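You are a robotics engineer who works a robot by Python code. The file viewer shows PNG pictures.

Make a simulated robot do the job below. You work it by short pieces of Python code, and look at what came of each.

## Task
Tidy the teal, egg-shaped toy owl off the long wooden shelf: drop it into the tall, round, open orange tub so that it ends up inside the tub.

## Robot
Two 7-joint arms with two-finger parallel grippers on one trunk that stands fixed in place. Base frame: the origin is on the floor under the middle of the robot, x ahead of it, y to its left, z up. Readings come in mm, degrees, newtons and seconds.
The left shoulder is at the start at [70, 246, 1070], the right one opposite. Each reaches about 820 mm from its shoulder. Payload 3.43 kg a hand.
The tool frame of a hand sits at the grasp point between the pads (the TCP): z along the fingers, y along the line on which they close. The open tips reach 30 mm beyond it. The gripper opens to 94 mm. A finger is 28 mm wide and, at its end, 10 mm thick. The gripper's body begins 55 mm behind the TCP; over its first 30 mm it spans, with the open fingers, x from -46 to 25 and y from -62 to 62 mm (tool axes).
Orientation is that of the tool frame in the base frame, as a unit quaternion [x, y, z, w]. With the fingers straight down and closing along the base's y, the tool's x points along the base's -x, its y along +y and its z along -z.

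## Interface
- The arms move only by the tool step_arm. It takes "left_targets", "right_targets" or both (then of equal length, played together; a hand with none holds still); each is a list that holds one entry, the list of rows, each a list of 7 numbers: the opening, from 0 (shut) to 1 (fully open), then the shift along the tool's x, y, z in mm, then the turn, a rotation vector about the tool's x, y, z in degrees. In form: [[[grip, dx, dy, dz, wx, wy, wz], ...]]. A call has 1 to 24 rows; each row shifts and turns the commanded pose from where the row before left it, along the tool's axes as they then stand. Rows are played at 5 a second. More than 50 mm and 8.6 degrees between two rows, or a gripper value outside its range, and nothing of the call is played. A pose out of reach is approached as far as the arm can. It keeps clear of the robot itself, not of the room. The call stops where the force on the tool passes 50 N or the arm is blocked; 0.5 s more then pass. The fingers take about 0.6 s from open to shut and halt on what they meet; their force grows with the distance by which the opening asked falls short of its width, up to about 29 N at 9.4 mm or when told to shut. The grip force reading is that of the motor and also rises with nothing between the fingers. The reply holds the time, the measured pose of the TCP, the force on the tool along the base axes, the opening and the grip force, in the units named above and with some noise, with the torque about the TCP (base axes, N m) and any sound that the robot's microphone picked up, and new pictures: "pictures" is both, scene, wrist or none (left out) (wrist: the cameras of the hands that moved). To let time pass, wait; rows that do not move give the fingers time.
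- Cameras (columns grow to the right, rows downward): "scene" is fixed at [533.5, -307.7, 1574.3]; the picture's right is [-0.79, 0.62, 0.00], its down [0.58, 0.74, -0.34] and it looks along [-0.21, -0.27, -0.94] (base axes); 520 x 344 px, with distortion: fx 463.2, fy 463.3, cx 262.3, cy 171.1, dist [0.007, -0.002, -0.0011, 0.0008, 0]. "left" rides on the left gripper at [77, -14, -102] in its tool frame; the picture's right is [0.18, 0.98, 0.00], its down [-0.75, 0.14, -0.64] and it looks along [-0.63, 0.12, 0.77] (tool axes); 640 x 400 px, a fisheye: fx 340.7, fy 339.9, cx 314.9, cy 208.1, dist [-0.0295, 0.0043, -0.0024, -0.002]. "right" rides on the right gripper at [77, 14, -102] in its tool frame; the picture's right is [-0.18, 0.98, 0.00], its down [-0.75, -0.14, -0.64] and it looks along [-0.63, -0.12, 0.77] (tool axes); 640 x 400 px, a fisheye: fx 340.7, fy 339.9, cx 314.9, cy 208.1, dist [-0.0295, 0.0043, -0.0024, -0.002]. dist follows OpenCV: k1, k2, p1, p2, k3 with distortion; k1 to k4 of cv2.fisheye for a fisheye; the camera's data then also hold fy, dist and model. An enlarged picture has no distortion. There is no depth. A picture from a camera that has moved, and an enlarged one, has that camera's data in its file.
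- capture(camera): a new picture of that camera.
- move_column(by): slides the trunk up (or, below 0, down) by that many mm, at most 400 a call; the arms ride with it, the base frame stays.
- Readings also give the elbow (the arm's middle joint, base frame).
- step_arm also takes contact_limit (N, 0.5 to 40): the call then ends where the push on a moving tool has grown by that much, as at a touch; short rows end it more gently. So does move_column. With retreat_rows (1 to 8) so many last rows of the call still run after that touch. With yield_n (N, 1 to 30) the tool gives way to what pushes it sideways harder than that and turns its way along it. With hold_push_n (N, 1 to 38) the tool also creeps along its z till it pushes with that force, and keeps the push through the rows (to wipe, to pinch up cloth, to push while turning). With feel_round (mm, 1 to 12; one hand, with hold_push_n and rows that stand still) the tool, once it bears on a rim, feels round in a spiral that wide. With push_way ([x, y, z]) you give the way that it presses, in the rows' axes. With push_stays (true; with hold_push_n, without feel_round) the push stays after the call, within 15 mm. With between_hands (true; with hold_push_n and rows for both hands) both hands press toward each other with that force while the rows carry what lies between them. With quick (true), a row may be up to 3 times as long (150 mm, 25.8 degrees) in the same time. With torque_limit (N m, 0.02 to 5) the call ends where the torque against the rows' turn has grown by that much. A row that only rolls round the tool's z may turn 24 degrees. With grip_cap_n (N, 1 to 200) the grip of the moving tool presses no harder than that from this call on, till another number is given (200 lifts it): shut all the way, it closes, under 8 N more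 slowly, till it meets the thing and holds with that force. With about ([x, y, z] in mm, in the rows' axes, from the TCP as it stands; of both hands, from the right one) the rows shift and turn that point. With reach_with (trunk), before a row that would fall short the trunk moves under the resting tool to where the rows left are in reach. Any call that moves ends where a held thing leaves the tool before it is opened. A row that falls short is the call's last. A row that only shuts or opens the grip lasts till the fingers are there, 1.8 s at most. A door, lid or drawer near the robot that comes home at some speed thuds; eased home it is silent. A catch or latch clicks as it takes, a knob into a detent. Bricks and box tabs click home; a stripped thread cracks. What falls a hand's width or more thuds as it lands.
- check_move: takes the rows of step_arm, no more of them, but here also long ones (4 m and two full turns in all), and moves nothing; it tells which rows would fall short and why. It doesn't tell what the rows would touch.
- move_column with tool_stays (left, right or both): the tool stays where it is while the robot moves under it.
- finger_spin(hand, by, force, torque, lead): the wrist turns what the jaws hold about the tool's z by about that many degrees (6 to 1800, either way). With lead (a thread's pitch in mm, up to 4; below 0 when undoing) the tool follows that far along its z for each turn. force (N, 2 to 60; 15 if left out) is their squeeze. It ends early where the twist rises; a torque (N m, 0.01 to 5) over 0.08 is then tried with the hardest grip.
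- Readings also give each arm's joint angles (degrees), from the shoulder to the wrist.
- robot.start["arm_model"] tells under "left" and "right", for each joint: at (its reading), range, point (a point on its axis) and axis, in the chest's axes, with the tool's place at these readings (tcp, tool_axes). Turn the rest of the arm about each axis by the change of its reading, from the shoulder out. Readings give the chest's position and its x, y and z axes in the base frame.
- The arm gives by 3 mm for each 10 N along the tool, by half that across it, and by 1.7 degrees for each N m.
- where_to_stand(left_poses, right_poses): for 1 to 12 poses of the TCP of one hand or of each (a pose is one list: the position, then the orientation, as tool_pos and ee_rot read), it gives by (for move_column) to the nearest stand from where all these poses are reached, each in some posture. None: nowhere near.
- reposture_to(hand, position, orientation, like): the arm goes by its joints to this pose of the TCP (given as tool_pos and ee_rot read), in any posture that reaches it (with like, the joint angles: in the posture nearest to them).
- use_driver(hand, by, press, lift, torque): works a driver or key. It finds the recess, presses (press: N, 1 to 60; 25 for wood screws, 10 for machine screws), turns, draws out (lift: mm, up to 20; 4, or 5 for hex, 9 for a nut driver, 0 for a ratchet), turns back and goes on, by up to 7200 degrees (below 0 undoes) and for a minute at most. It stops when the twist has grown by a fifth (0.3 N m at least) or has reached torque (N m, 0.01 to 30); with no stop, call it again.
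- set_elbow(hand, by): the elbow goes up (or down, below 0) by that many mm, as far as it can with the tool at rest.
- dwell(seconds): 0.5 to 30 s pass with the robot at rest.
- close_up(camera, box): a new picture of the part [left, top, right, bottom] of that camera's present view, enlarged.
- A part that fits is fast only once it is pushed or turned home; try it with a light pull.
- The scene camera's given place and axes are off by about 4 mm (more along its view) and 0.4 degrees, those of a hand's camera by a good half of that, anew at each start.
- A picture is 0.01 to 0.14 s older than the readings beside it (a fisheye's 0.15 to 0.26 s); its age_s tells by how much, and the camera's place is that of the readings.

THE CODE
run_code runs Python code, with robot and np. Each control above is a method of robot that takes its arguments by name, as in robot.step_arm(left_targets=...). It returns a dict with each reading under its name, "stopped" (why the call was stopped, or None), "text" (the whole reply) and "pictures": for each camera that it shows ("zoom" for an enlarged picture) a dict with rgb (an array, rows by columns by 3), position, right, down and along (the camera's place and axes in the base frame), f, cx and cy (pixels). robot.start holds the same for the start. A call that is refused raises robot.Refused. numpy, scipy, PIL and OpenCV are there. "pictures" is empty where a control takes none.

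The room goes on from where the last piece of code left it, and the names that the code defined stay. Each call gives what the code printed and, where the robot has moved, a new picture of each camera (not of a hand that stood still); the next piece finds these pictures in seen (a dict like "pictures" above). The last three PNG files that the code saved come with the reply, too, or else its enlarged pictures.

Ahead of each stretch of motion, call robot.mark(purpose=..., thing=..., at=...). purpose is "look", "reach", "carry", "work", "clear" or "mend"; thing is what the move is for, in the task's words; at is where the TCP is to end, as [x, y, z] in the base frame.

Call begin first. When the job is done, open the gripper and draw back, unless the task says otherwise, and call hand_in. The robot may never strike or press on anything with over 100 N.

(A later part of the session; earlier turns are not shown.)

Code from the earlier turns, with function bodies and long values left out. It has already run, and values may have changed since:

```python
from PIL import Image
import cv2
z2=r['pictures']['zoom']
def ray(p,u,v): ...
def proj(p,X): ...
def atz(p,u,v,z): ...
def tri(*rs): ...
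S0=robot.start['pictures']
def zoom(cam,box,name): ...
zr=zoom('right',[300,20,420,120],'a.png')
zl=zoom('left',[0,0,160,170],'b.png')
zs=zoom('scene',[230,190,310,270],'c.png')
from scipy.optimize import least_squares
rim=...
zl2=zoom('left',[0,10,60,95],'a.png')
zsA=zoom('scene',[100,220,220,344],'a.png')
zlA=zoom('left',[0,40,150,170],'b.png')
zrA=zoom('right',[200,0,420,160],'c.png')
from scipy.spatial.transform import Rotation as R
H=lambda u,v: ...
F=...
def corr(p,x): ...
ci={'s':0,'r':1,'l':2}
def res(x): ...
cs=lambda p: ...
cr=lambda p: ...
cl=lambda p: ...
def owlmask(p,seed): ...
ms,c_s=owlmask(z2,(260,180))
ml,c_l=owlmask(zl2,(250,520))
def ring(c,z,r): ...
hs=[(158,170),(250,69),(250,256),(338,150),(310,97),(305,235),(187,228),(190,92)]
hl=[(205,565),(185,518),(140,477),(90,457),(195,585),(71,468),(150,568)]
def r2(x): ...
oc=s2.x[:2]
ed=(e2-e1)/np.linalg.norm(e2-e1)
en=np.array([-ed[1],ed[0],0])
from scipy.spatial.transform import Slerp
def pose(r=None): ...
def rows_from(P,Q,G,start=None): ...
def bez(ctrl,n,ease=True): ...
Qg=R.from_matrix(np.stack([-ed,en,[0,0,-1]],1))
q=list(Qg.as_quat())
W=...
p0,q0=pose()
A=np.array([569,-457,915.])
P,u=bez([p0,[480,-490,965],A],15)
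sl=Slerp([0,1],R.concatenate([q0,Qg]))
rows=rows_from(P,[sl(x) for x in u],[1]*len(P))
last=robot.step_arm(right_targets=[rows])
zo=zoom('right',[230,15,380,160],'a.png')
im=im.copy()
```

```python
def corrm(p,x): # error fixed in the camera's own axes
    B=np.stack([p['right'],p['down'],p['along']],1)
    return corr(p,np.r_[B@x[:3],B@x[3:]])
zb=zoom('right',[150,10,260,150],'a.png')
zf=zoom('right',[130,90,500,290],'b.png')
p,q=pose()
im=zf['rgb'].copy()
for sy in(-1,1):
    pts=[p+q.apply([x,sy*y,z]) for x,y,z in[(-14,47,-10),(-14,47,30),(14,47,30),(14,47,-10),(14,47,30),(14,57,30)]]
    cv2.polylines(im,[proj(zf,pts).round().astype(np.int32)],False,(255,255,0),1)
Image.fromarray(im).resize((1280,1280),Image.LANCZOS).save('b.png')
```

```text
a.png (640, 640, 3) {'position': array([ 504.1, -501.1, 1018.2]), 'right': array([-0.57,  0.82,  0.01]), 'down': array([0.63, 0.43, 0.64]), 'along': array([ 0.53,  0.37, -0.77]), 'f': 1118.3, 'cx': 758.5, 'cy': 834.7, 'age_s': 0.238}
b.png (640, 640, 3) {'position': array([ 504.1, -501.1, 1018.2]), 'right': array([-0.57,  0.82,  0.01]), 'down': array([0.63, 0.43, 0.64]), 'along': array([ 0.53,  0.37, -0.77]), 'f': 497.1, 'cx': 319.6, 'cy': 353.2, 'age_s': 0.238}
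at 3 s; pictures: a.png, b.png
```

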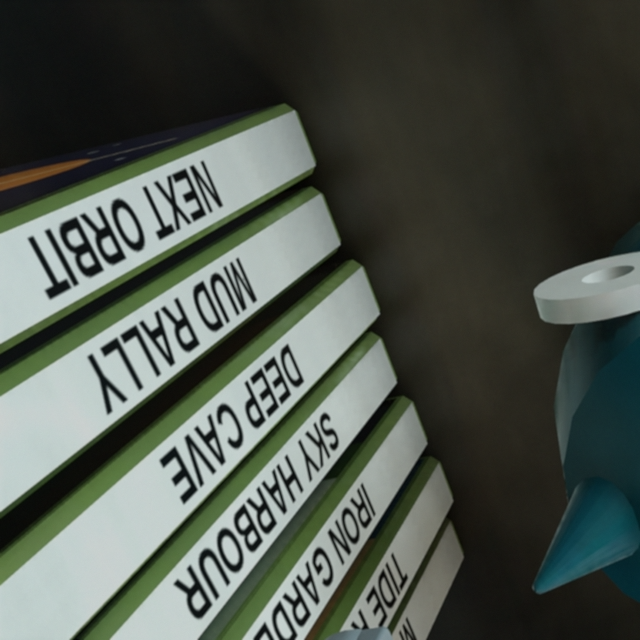

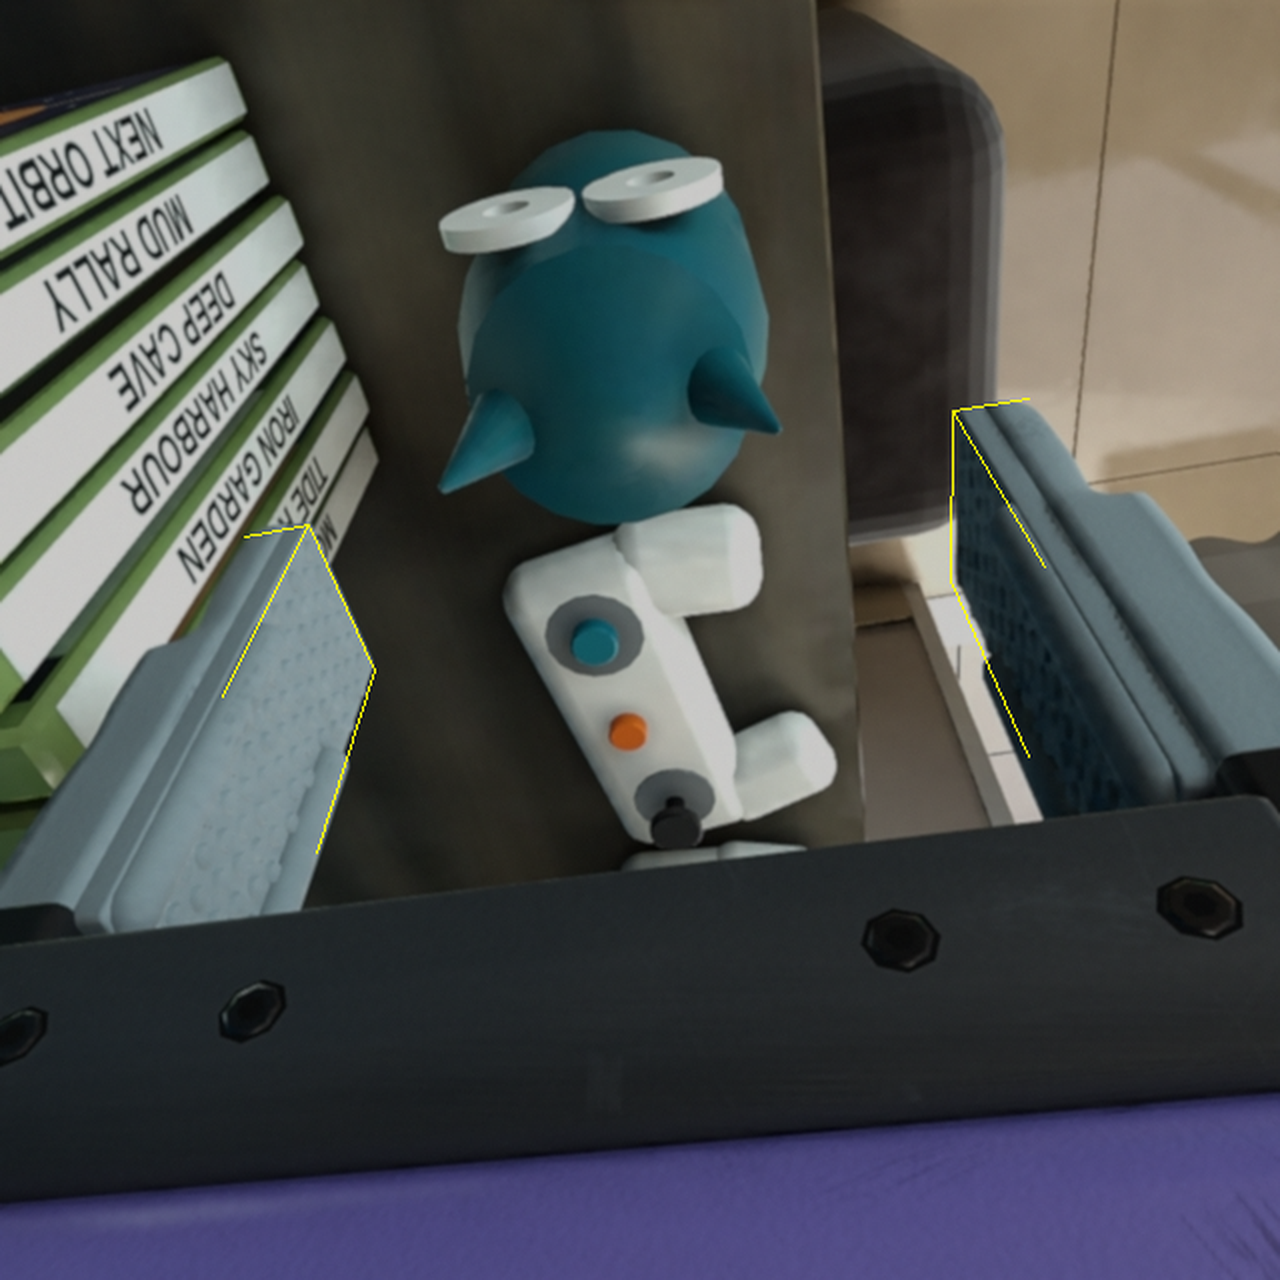

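```python
F['earN'].append(('r',zo,(535,474)));F['earF'].append(('r',zo,(120,546)));F['moon'].append(('r',zb,(464,557)))
F['orbit']=[('r',zb,(296,110)),('s',zsA,H(466,157))]
F['obtn']=[('r',zf,H(628,733)),('l',zlA,H(912,907))]
F['tbtn']=[('r',zf,H(594,644)),('l',zlA,H(762,807))]
F.pop('gray1');F.pop('purp')
def res(x):
    out=[]
    C=x[:18].reshape(3,6)
    for k,o in F.items():
        rs=[ray(corrm(p,C[ci[c]]),*uv) for c,p,uv in o]
        X,_=tri(*rs)
        for oo,d in rs: out+=list(np.cross(X-oo,d)/(0.3+np.linalg.norm(X-oo)/1000))
    for c,key in (('s','zs'),('r','zr'),('l','zl')):
        p,pts=rim[key]; p=corrm(p,C[ci[c]])
        for u,v in pts:
            X=atz(p,u,v,x[20]); out.append((np.linalg.norm(X[:2]-x[18:20])-x[21])/1.5)
    out+=list(C[0]/[4,4,6,.4,.4,.4])+list(C[1]/[.7,.7,1,.2,.2,.2])+list(C[2]/[2.2,2.2,3,.22,.22,.22])
    return out
s=least_squares(res,[0]*18+[336,-527,408,57],x_scale='jac'); C=s.x[:18].reshape(3,6);print(C,s.x[18:],s.cost)
for k,o in F.items(): print(k,tri(*[ray(corrm(p,C[ci[c]]),*uv) for c,p,uv in o]))
cs=lambda p:corrm(p,C[0]); cr=lambda p:corrm(p,C[1]); cl=lambda p:corrm(p,C[2])
ho=[(325,246),(230,272),(160,362),(152,430),(240,565),(330,589),(450,545),(497,385),(440,293)]
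def r2(x):
    return [np.linalg.norm(atz(p,*q,x[2])[:2]-x[:2])-x[3] for p,h in((cs(z2),hs),(cl(zl2),hl[1:]),(cr(zo),ho)) for q in h]
s2=least_squares(r2,[570,-450,830,30]);print(s2.x,np.array(s2.fun)); oc=s2.x[:2]
mo,c_o=owlmask(dict(rgb=np.clip((zo['rgb']/255.)**0.7*255,0,255).astype(np.uint8)),(320,400))
for z in range(730,850,6):
    out=[]
    for p,c in((cs(z2),c_s),(cl(zl2),c_l)):
        best=0
        for r in np.arange(1,50,.5):
            uv=proj(p,ring(oc,z,r))
            if min(cv2.pointPolygonTest(c,(float(a),float(b)),True) for a,b in uv)>-2: best=float(r)
            else: break
        out.append(best)
    print(z,out)
im=np.clip((zo['rgb']/255.)**0.7*255,0,255).astype(np.uint8)
im2=zl2['rgb'].copy()
for z,r in[(733,26),(755,32),(792,35),(s2.x[2],s2.x[3])]:
    cv2.polylines(im,[proj(cr(zo),ring(oc,z,r)).round().astype(np.int32)],True,(255,255,0),1)
    cv2.polylines(im2,[proj(cl(zl2),ring(oc,z,r)).round().astype(np.int32)],True,(255,255,0),1)
Image.fromarray(np.hstack([im,im2])).save('b.png')
```

```text
[[-1.03 -0.88 -3.44  0.52  0.28 -0.17]
 [ 0.15 -0.06 -0.82  0.15  0.06  0.03]
 [-0.33 -0.66  6.63 -0.13  0.21 -0.13]] [ 333.6  -528.79  403.55   56.94] 17.320978691545882
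moon (array([ 667.44, -487.3 ,  725.1 ]), [1.0, 1.1, 0.1])
earN (array([ 551.36, -435.85,  850.26]), [0.7, 0.4, 0.7])
earF (array([ 596.21, -480.84,  850.17]), [0.3, 0.2, 0.1])
cart1 (array([ 402.52, -376.81,  256.08]), [0.6, 0.4, 0.7])
teal1 (array([ 548.97, -679.49,  206.91]), [0.5, 0.5])
teal2 (array([ 595.98, -629.74,  207.55]), [0.8, 0.8])
teal3 (array([ 499.6 , -533.51,  207.26]), [0.8, 0.8])
gray2 (array([ 514.13, -715.88,  204.57]), [1.1, 1.1])
gray3 (array([ 414.25, -617.32,  201.7 ]), [0.4, 0.4])
gr1 (array([ 377.37, -846.35,  209.45]), [1.3, 1.3])
gr2 (array([ 427.78, -800.25,  205.1 ]), [0.5, 0.5])
blue (array([ 217.62, -589.34,  202.68]), [0.2, 0.2])
or (array([ 400.52, -601.82,  203.4 ]), [0.8, 0.8])
orbit (array([ 589.38, -563.76,  728.51]), [0.8, 0.8])
obtn (array([ 699.47, -369.29,  751.08]), [0.0, 0.0])
tbtn (array([ 672.26, -401.33,  752.34]), [0.0, 0.0])
[ 573.39 -458.37  823.18   28.79] [-0.07  0.23  1.34  0.42 -1.12  1.96 -0.87  0.59 -2.56  0.87  0.69 -0.6
 -1.22 -0.96  0.47  0.67  0.44  0.36  0.11 -0.03  0.16 -0.48 -0.41]
730 [34.5, 31.0]
736 [35.0, 34.5]
742 [35.5, 36.5]
748 [35.5, 36.5]
754 [35.5, 36.0]
760 [35.0, 36.5]
766 [34.5, 36.0]
772 [34.5, 36.0]
778 [34.0, 36.0]
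784 [34.0, 36.5]
790 [33.5, 35.5]
796 [33.0, 34.0]
802 [32.5, 33.0]
808 [32.0, 32.0]
814 [30.5, 30.5]
820 [29.5, 30.0]
826 [28.0, 22.5]
832 [27.0, 13.5]
838 [25.5, 4.5]
844 [24.0, 0]
at 3 s; pictures: b.png
```

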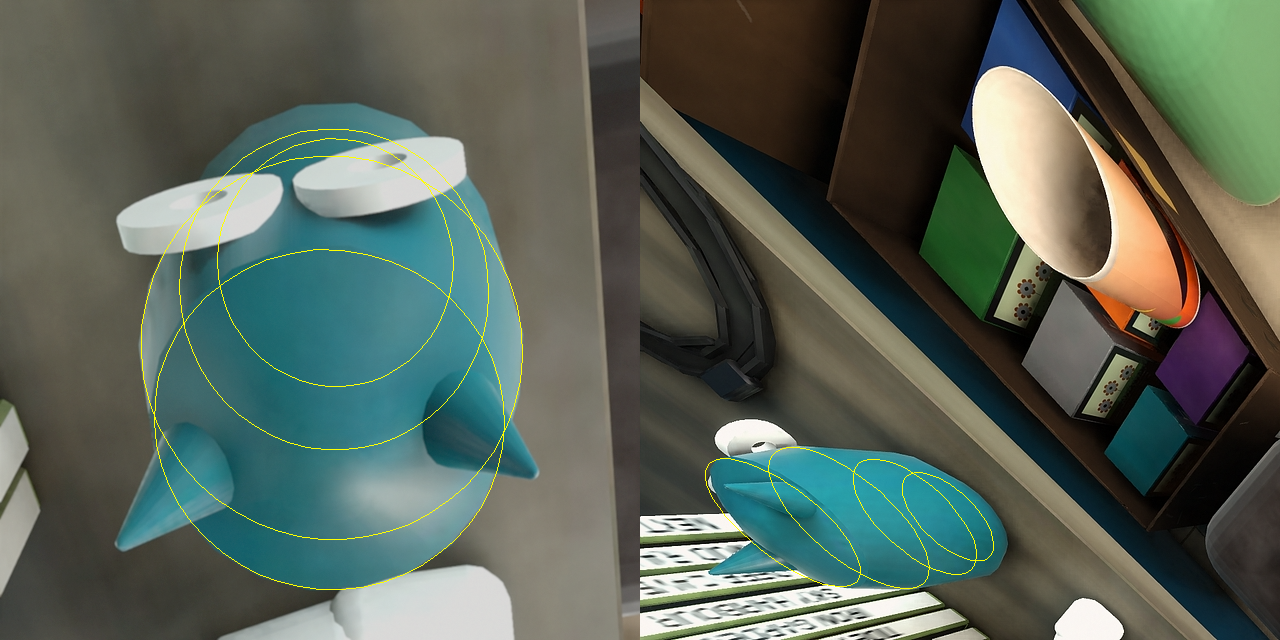

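```python
p0,q0=pose()
Gp=np.array([573.4,-458.4,804.])
P,u=bez([p0,[573.4,-458.4,890],[573.4,-458.4,860],Gp],7)
rows=rows_from(P,[Qg]*len(P),[1]*len(P))
robot.mark(purpose='reach',thing='teal toy owl',at=list(map(float,Gp)))
last=robot.step_arm(right_targets=[rows]); print(last['stopped'],last['right_tool_pos'],last['right_contact_force'])
if not last['stopped'] and np.linalg.norm(last['right_contact_force'])<4:
    last=robot.step_arm(right_targets=[[[0,0,0,0,0,0,0]]],grip_cap_n=22); print(last['text'])
```

```text
None [575.0, -457.9, 803.2] [0.8, -0.2, -0.5]
t: 6.5
left_tool_pos: [560.0, -82.5, 991.6]
left_ee_rot: [0.0, 1.0, 0.0, 0.0]
left_contact_force: [-0.3, 0.6, -0.3]
left_mean force: [0.23, -0.04, 0.17]
left_wrist_torque: [0.01, -0.01, -0.04]
left_opening: 93.9
left_grip_force: 0.1
left_joint angles: [124.3, -18.9, 40.9, 44.6, 6.0, -98.2, 72.3]
left_elbow: [303.5, 134.7, 1202.4]
right_tool_pos: [574.9, -457.9, 803.4]
right_ee_rot: [-0.385, 0.923, -0.001, 0.002]
right_contact_force: [-0.1, 0.7, -0.4]
right_mean force: [-0.04, 0.0, -0.03]
right_wrist_torque: [-0.02, -0.01, 0.01]
right_opening: 69.6
right_grip_force: 19.9
right_joint angles: [90.9, -12.6, -75.0, 67.8, -123.3, 91.2, 53.3]
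right_elbow: [358.3, -211.9, 1066.4]
right joints allow a turn about the tool's z of: [120.0, -250.0]
trunk travel left (down, up): [-650.0, 190.0]
chest position: [0.8, 0.3, 1071.4]
chest axes: [[1.0, 0.0, -0.0001], [0.0, 1.0, 0.0001], [0.0001, -0.0001, 1.0]]
at 7 s; pictures: scene, right
```

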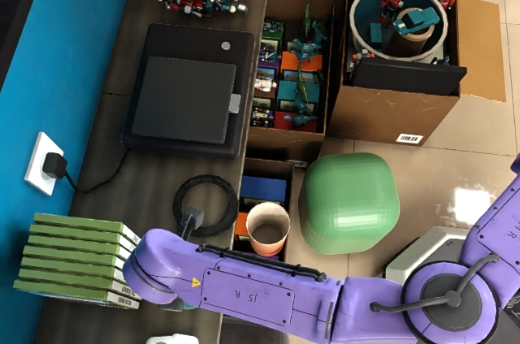

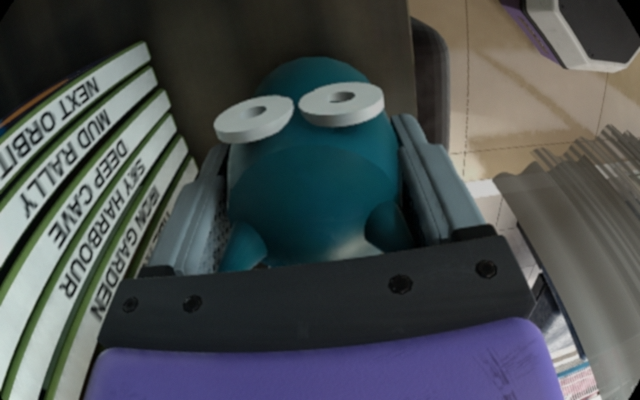

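```python
grasp_img=seen['right']['rgb'].copy()
sc=cs(S0['scene'])
e1=atz(sc,265,0,726);e2=atz(sc,218,344,726)
ed2=(e2-e1)/np.linalg.norm(e2-e1);print(e1,e2,ed2)
def S(X): X=np.array(X,float); return np.stack([(X-e2)@ed,(X-e2)@en,X[...,2]],-1)
def B(a,n,z): X=e2+a*ed+n*en; X[2]=z; return X
tub=s.x[18:21].copy(); print('tub',S(tub),'tcp',S(pose()[0]))
# shelf front face from the right camera's start view
top=atz(cr(zrA),*H(340,992),726); print('edge top',S(top),'edge bottom',tri(ray(cr(zrA),*H(362,922)),(top,np.array([0,0,1.]))))
def tilt(deg): return R.from_rotvec(-np.radians(deg)*ed)*Qg
print('tool z tilted',tilt(10).apply([0,0,1])@en)
ta,tn,_=S(tub); a0,n0,z0=S(pose()[0])
End=B(ta,tn+14,535)
ctrl=[pose()[0],B(a0,n0,z0+85),B(a0-10,60,z0+75),B(a0-90,200,z0+40),B(ta+20,175,680),End]
P,u=bez(ctrl,22)
tl=10*np.clip((u-0.15)/0.55,0,1); Q=[tilt(t) for t in tl]
hand=[[0,y,z] for y in(-36,0,36) for z in(0,40,78)]+[[0,-55,z] for z in(30,0,-30)]+[[0,-68,z] for z in(-55,-80,-105,-135)]+[[0,-52,z] for z in(-160,-190,-220,-240)]
def clear(p,q):
    X=S(p+q.apply(hand)); dn=np.maximum(X[:,1],0); dz=np.maximum(np.maximum(X[:,2]-727,680-X[:,2]),0); return np.hypot(dn,dz).min()
for p,q,t in zip(P,Q,tl): print(S(p),round(t,1),round(clear(p,q)))
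rows=rows_from(P,Q,[0]*len(P)); print(np.linalg.norm(np.array(rows)[:,1:4],axis=1).max())
rows_chk=rows_from(list(P)+[B(ta,tn,435)],Q+[Qg],[0]*23)
print(robot.check_move(right_targets=[rows_chk])['text'])
```

```text
[  71.56 -881.4   726.  ] [ 589.53 -354.09  726.  ] [0.7  0.71 0.  ]
tub [-304.15   59.26  403.55] tcp [-84.12 -62.55 803.4 ]
edge top [-466.16    2.41  726.  ] edge bottom (array([ 260.06, -684.17,  689.82]), [0.2, 0.2])
tool z tilted -0.17364817766693036
[-84.13 -62.49 806.31] 0.0 1
[-84.22 -61.55 814.94] 0.0 10
[-84.79 -57.06 828.44] 0.0 23
[-86.87 -44.85 843.42] 0.0 38
[-91.8  -23.68 854.37] 0.0 49
[-100.24    3.53  858.65] 0.4 54
[-112.44   33.71  856.03] 1.4 52
[-128.49   64.28  846.54] 2.6 50
[-148.11   92.68  830.13] 3.8 59
[-170.46  116.32  807.1 ] 5.1 74
[-194.07  133.09  778.53] 6.4 80
[-217.17  142.09  746.26] 7.7 84
[-238.24  143.8   712.43] 8.9 85
[-256.34  139.6   678.99] 10.0 83
[-271.09  131.26  647.4 ] 10.0 74
[-282.52  120.47  618.72] 10.0 63
[-290.92  108.75  593.68] 10.0 55
[-296.73   97.4   572.78] 10.0 47
[-300.48   87.46  556.33] 10.0 40
[-302.69   79.77  544.49] 10.0 36
[-303.81   74.92  537.38] 10.0 31
[-304.15   73.26  535.  ] 10.0 30
40.69687181795317
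every row is in reach
at 7 s; pictures: scene
```

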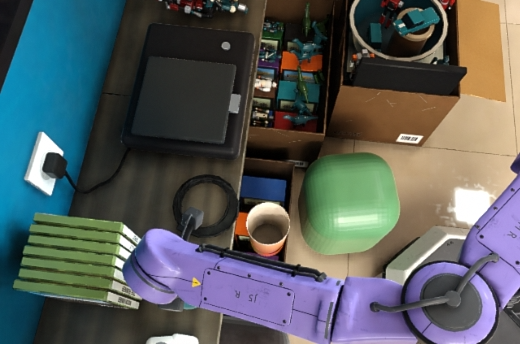

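```python
robot.mark(purpose='carry',thing='teal toy owl into the orange tub',at=[float(tub[0]),float(tub[1]),437.])
last=robot.step_arm(right_targets=[rows]); print(last['text'])
```

```text
t: 12.3
left_tool_pos: [560.1, -82.7, 991.6]
left_ee_rot: [0.0, 1.0, 0.0, 0.0]
left_contact_force: [0.4, -0.7, 0.3]
left_wrist_torque: [0.01, 0.02, 0.02]
left_opening: 93.9
left_grip_force: 0.0
left_joint angles: [124.4, -18.9, 40.9, 44.5, 6.1, -98.4, 72.3]
left_elbow: [302.2, 133.4, 1202.9]
right_tool_pos: [322.4, -521.0, 535.3]
right_ee_rot: [-0.386, 0.918, -0.079, 0.033]
right_contact_force: [0.2, 0.1, -1.5]
right_wrist_torque: [-0.01, 0.04, 0.01]
right_opening: 69.6
right_grip_force: 20.0
right_joint angles: [94.1, 58.1, 6.4, 89.6, -130.1, -12.1, 31.8]
right_elbow: [227.0, -491.0, 1051.4]
right joints allow a turn about the tool's z of: [170.0, -240.0]
trunk travel left (down, up): [-650.0, 190.0]
chest position: [0.6, 0.4, 1069.2]
chest axes: [[1.0, 0.0, -0.0002], [0.0, 1.0, 0.0003], [0.0002, -0.0003, 1.0]]
at 12 s; pictures: scene, right
```

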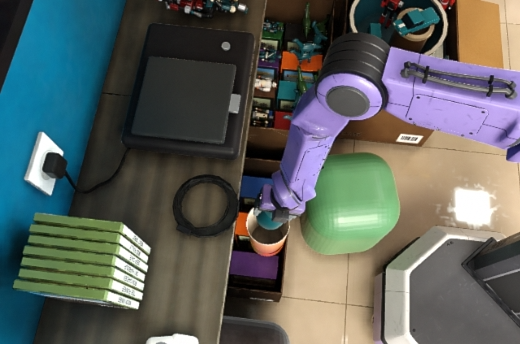

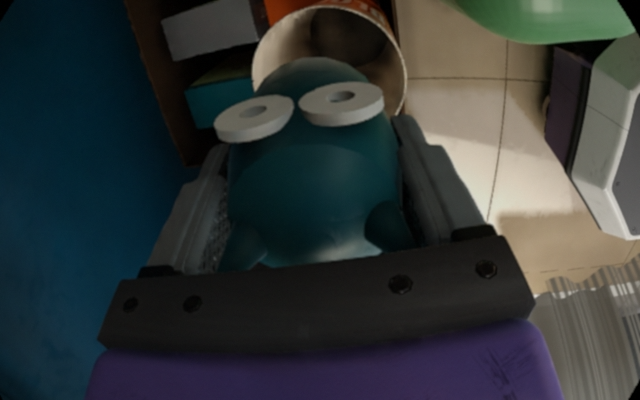

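```python
zt=zoom('right',[235,0,425,130],'a.png')
zl3=zoom('left',[0,10,60,95],'b.png')
zs3=zoom('scene',[225,170,325,270],'c.png')
im=np.clip((zt['rgb']/255.)**0.6*255,0,255).astype(np.uint8)
for a,b in proj(cr(zt),ring(tub[:2],tub[2],s.x[21])): cv2.circle(im,(int(round(a)),int(round(b))),1,(0,255,0),-1)
Image.fromarray(im).resize((1280,1280),Image.LANCZOS).save('a.png')
```

```text
a.png (640, 640, 3) {'position': array([ 245.6, -551.9,  633.6]), 'right': array([-0.56,  0.81, -0.17]), 'down': array([0.55, 0.52, 0.65]), 'along': array([ 0.62,  0.28, -0.74]), 'f': 948.7, 'cx': 265.2, 'cy': 785.8, 'age_s': 0.228}
b.png (640, 640, 3) {'position': array([ 483.9,  -95.8, 1094.2]), 'right': array([-0.18,  0.98,  0.  ]), 'down': array([0.75, 0.14, 0.64]), 'along': array([ 0.63,  0.12, -0.77]), 'f': 377.5, 'cx': 809.3, 'cy': 809.3, 'age_s': 0.241}
c.png (347, 520, 3) {'position': array([ 533.5, -307.7, 1574.3]), 'right': array([-0.79,  0.62,  0.  ]), 'down': array([ 0.58,  0.74, -0.34]), 'along': array([-0.21, -0.27, -0.94]), 'f': 1604.4, 'cx': 216.0, 'cy': 3.8, 'age_s': 0.04}
at 12 s; pictures: b.png, c.png, a.png
```

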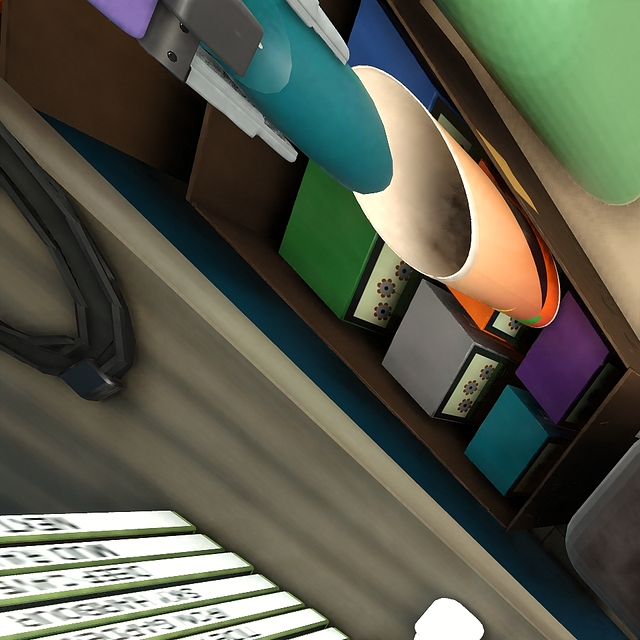

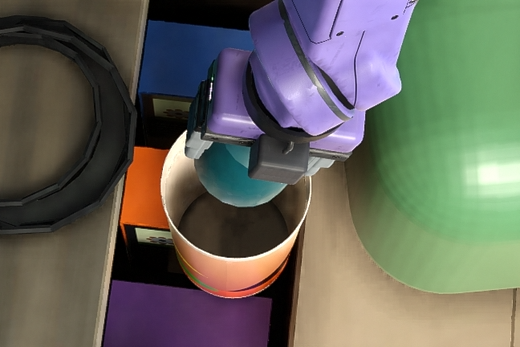

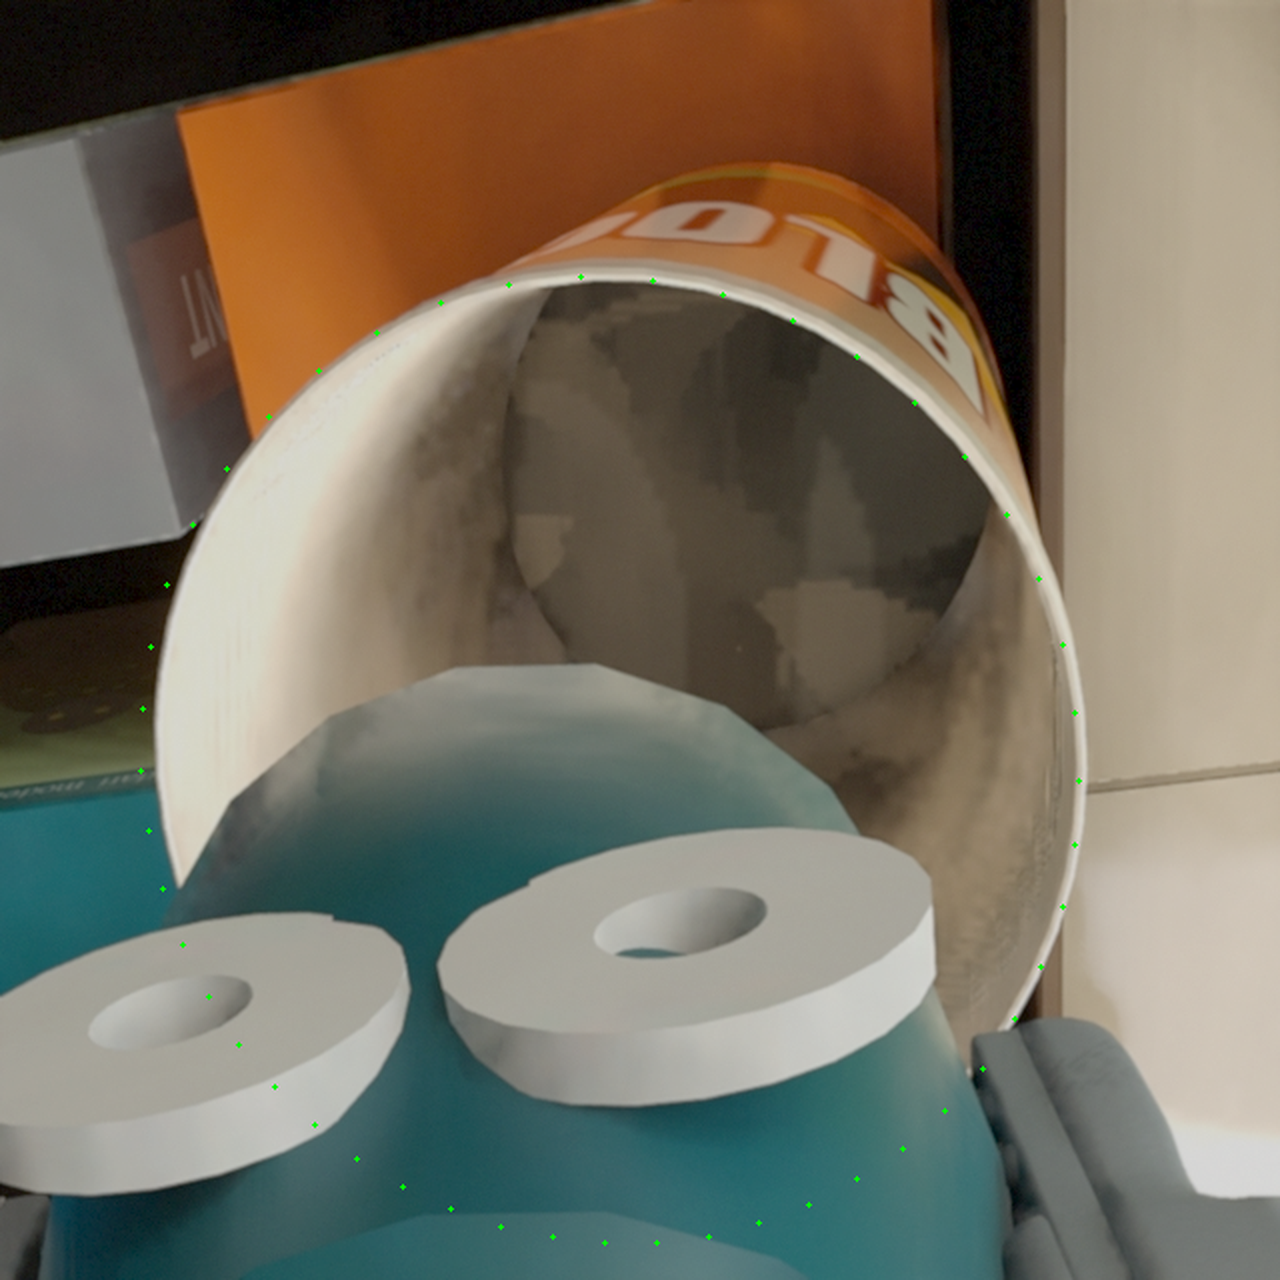

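```python
ht=[H(*q) for q in[(177,884),(156,735),(172,603),(250,440),(372,336),(500,277),(620,264),(780,298),(920,388),(1025,517),(1077,652),(1087,785),(1072,902),(1020,1020)]]
def r3(x):
    return [(np.linalg.norm(atz(p,*q,x[2])[:2]-x[:2])-x[3])*w for p,h,w in((cr(zt),ht,2),(cr(zr),rim['zr'][1],1),(cs(zs),rim['zs'][1],.7),(cl(zl),rim['zl'][1],.7)) for q in h]
s3=least_squares(r3,[*tub,57]); print(s3.x,np.array(s3.fun))
assert np.linalg.norm(s3.x[:3]-tub)<6
tub=s3.x[:3].copy(); ta,tn,tz=S(tub)
p0,q0=pose(); off=np.array([0,0,60.])
b0=p0+q0.apply(off); D=np.array([tub[0],tub[1],tz+36]); b1=D+Qg.apply(off)
n=9; u=(1-np.cos(np.pi*np.arange(1,n+1)/n))/2
sl=Slerp([0,1],R.concatenate([q0,Qg])); Q=[sl(x**1.4) for x in u]
P=[b0+(b1-b0)*x-q.apply(off) for x,q in zip(u,Q)]
for p,q in zip(P,Q): print(S(p),round(clear(p,q)))
rows=rows_from(P,Q,[0]*n)
ck=robot.check_move(right_targets=[rows])['text']; print(ck)
if 'every row is in reach' in ck:
    last=robot.step_arm(right_targets=[rows]); print(last['text'])
    zl3=zoom('left',[0,10,60,95],'b.png'); zs3=zoom('scene',[225,170,325,270],'c.png')
```

```text
[ 332.62 -528.26  402.4    57.01] [-1.39 -1.45 -0.65  0.33 -0.38  0.6   0.72  0.67  0.2   0.34  0.24 -0.39
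  0.39  0.32 -0.6   0.15  1.01 -0.3   0.07 -2.28  1.1   2.46  0.61 -0.74
 -1.36 -0.59  0.38 -1.11  0.36 -1.2  -0.28  1.28  1.31 -1.42  0.79  0.96]
[-306.42   72.57  532.36] 29
[-306.24   71.96  523.95] 29
[-305.97   70.72  511.09] 34
[-305.64   68.88  495.34] 40
[-305.29   66.62  478.56] 33
[-304.96   64.28  462.75] 25
[-304.69   62.23  449.82] 17
[-304.52   60.83  441.35] 11
[-304.46   60.34  438.4 ] 8
every row is in reach
t: 14.5
left_tool_pos: [560.1, -82.7, 991.6]
left_ee_rot: [0.0, 1.0, 0.0, 0.0]
left_contact_force: [-0.1, -0.4, -0.5]
left_wrist_torque: [0.03, 0.0, -0.01]
left_opening: 93.9
left_grip_force: 0.0
left_joint angles: [124.3, -18.9, 40.8, 44.6, 6.0, -98.2, 72.3]
left_elbow: [305.6, 134.1, 1204.6]
right_tool_pos: [334.0, -528.4, 438.6]
right_ee_rot: [-0.382, 0.924, -0.003, -0.002]
right_contact_force: [-0.1, 0.1, -0.3]
right_wrist_torque: [-0.03, -0.02, 0.02]
right_opening: 69.6
right_grip_force: 19.9
right_joint angles: [63.3, 29.3, -6.7, 52.7, -129.8, 25.7, 50.1]
right_elbow: [283.6, -391.6, 930.1]
right joints allow a turn about the tool's z of: [130.0, -240.0]
trunk travel left (down, up): [-650.0, 190.0]
chest position: [-0.4, -0.1, 1070.5]
chest axes: [[1.0, 0.0, -0.0002], [0.0, 1.0, 0.0004], [0.0002, -0.0004, 1.0]]
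b.png (640, 640, 3) {'position': array([ 483.9,  -95.9, 1094.2]), 'right': array([-0.18,  0.98,  0.  ]), 'down': array([0.75, 0.14, 0.64]), 'along': array([ 0.63,  0.12, -0.77]), 'f': 377.5, 'cx': 809.3, 'cy': 809.3, 'age_s': 0.236}
c.png (347, 520, 3) {'position': array([ 533.5, -307.7, 1574.3]), 'right': array([-0.79,  0.62,  0.  ]), 'down': array([ 0.58,  0.74, -0.34]), 'along': array([-0.21, -0.27, -0.94]), 'f': 1604.4, 'cx': 216.0, 'cy': 3.8, 'age_s': 0.101}
at 15 s; pictures: scene, right, b.png, c.png
```

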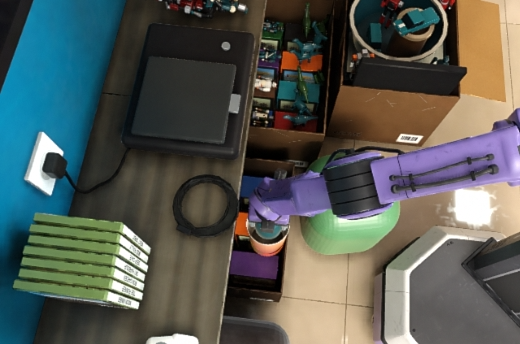

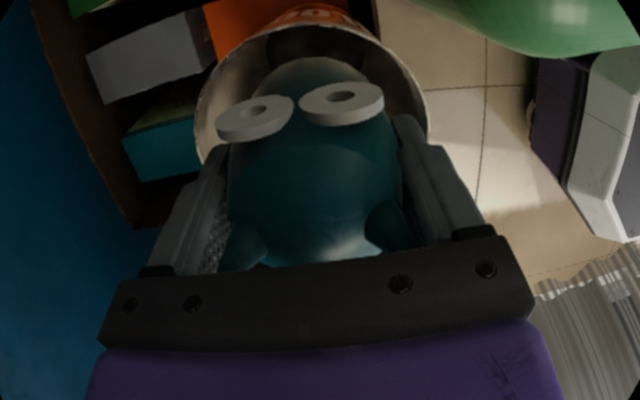

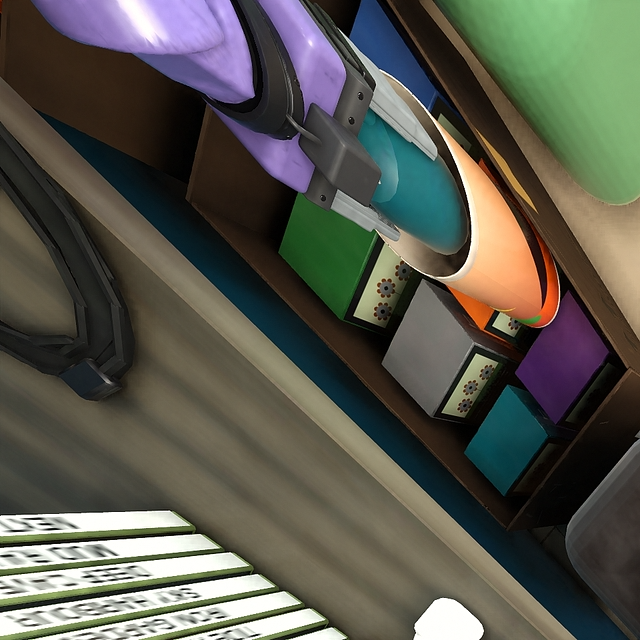

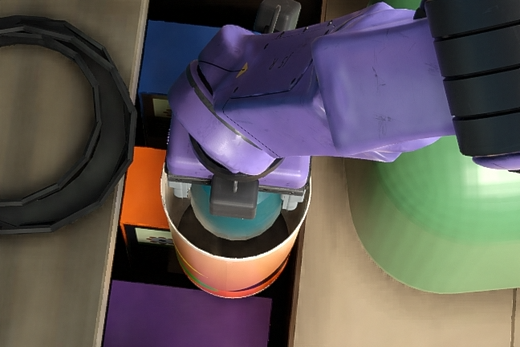

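```python
Back=B(ta,tn+110,570)
robot.mark(purpose='clear',thing='teal toy owl in the orange tub',at=list(map(float,Back)))
last=robot.step_arm(right_targets=[[[1,0,0,0,0,0,0]]]); print(last['text'])
```

```text
t: 15.1
left_tool_pos: [560.0, -82.6, 991.6]
left_ee_rot: [0.0, 1.0, 0.0, 0.0]
left_contact_force: [0.2, 1.4, 0.1]
left_mean force: [0.03, 0.36, -0.06]
left_wrist_torque: [-0.02, -0.02, -0.02]
left_opening: 93.9
left_grip_force: 0.0
left_joint angles: [124.3, -18.9, 40.8, 44.6, 6.1, -98.2, 72.3]
left_elbow: [305.6, 134.1, 1204.6]
right_tool_pos: [333.3, -526.5, 438.3]
right_ee_rot: [-0.382, 0.924, -0.003, -0.002]
right_contact_force: [-0.2, 0.6, 0.1]
right_mean force: [0.02, 0.19, -0.52]
right_wrist_torque: [-0.01, -0.01, 0.05]
right_opening: 93.8
right_grip_force: 0.1
right_joint angles: [63.3, 29.3, -6.5, 52.8, -129.7, 25.6, 50.0]
right_elbow: [283.6, -391.6, 930.1]
right joints allow a turn about the tool's z of: [130.0, -240.0]
trunk travel left (down, up): [-650.0, 190.0]
chest position: [-0.4, 0.0, 1070.5]
chest axes: [[1.0, 0.0, -0.0001], [0.0, 1.0, 0.0002], [0.0001, -0.0002, 1.0]]
heard: thud
at 15 s; pictures: scene, right
```

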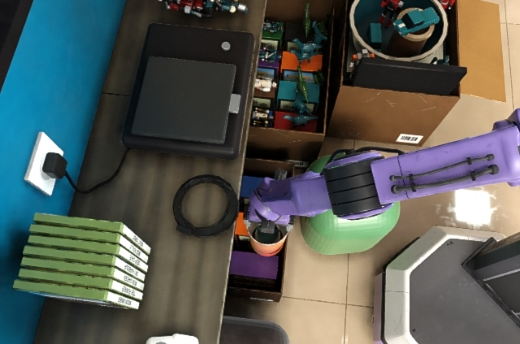

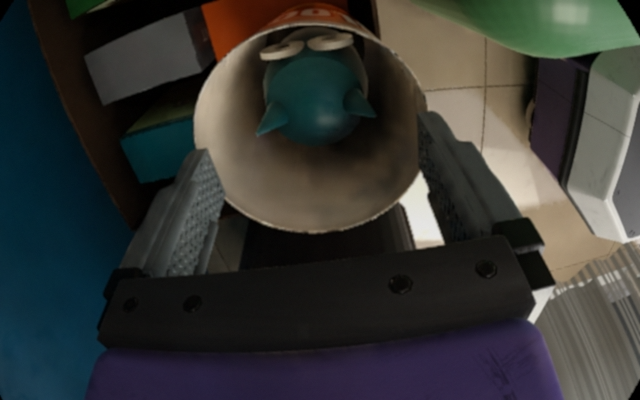

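```python
p0,q0=pose()
P,u=bez([p0,B(ta,tn+50,490),Back],8)
rows=rows_from(P,[q0]*8,[1]*8)
ck=robot.check_move(right_targets=[rows])['text']; print(ck)
if 'every row is in reach' in ck:
    last=robot.step_arm(right_targets=[rows]); print(last['text'])
    zl3=zoom('left',[0,10,60,95],'b.png'); zs3=zoom('scene',[230,190,310,270],'c.png')
```

```text
every row is in reach
t: 17.3
left_tool_pos: [560.0, -82.6, 991.7]
left_ee_rot: [0.0, 1.0, 0.0, 0.0]
left_contact_force: [0.3, 0.7, 0.5]
left_wrist_torque: [0.02, 0.0, -0.04]
left_opening: 93.9
left_grip_force: 0.1
left_joint angles: [124.2, -18.7, 41.5, 44.4, 5.5, -98.7, 72.7]
left_elbow: [305.6, 134.2, 1200.9]
right_tool_pos: [252.1, -452.9, 568.6]
right_ee_rot: [-0.382, 0.924, -0.003, -0.001]
right_contact_force: [-0.1, -0.4, -0.2]
right_wrist_torque: [0.02, 0.01, 0.0]
right_opening: 93.8
right_grip_force: 0.1
right_joint angles: [109.8, 59.3, -7.6, 108.7, -128.9, -15.1, 33.1]
right_elbow: [215.8, -492.0, 1089.6]
right joints allow a turn about the tool's z of: [170.0, -240.0]
trunk travel left (down, up): [-650.0, 190.0]
chest position: [0.4, -0.9, 1069.0]
chest axes: [[1.0, 0.0, -0.0001], [0.0, 1.0, 0.0002], [0.0001, -0.0002, 1.0]]
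b.png (640, 640, 3) {'position': array([ 483.8,  -95.7, 1094.3]), 'right': array([-0.18,  0.98,  0.  ]), 'down': array([0.75, 0.14, 0.64]), 'along': array([ 0.63,  0.12, -0.77]), 'f': 377.5, 'cx': 809.3, 'cy': 809.3, 'age_s': 0.225}
c.png (347, 520, 3) {'position': array([ 533.5, -307.7, 1574.3]), 'right': array([-0.79,  0.62,  0.  ]), 'down': array([ 0.58,  0.74, -0.34]), 'along': array([-0.21, -0.27, -0.94]), 'f': 2006.3, 'cx': 226.7, 'cy': -82.0, 'age_s': 0.057}
at 17 s; pictures: scene, right, b.png, c.png
```

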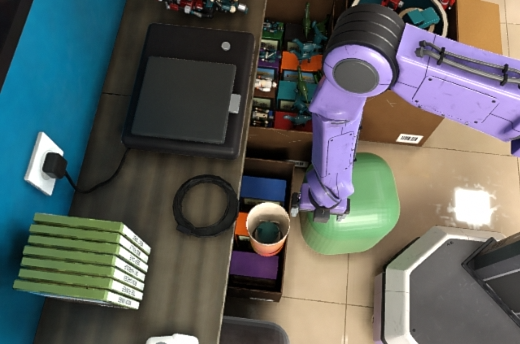

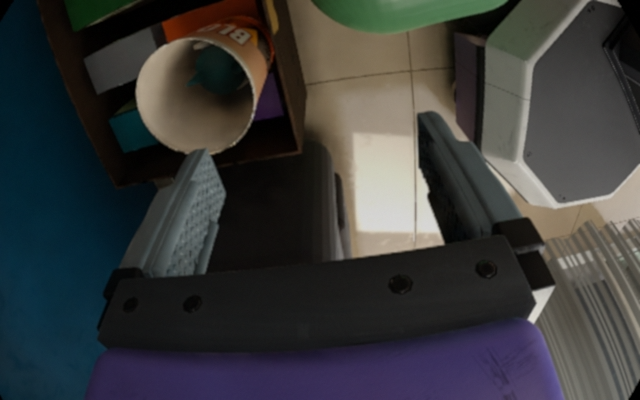

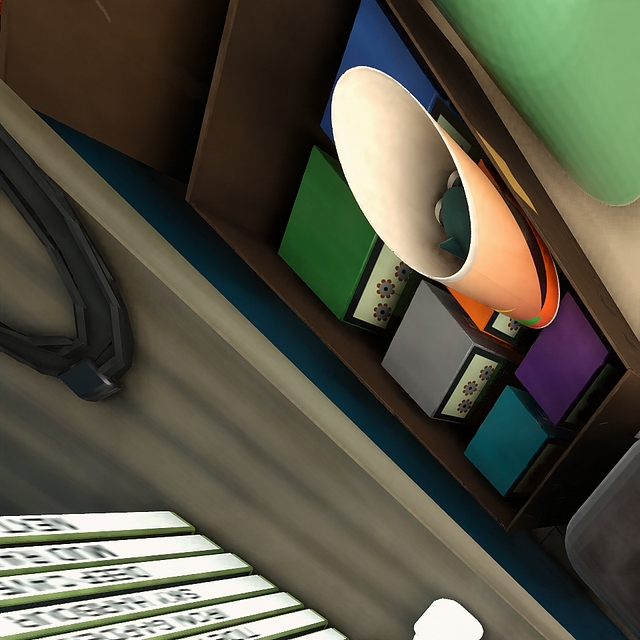

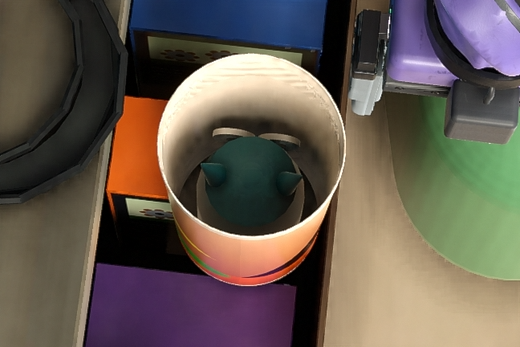

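Request:
hand_in()

```text
Handed in.
```

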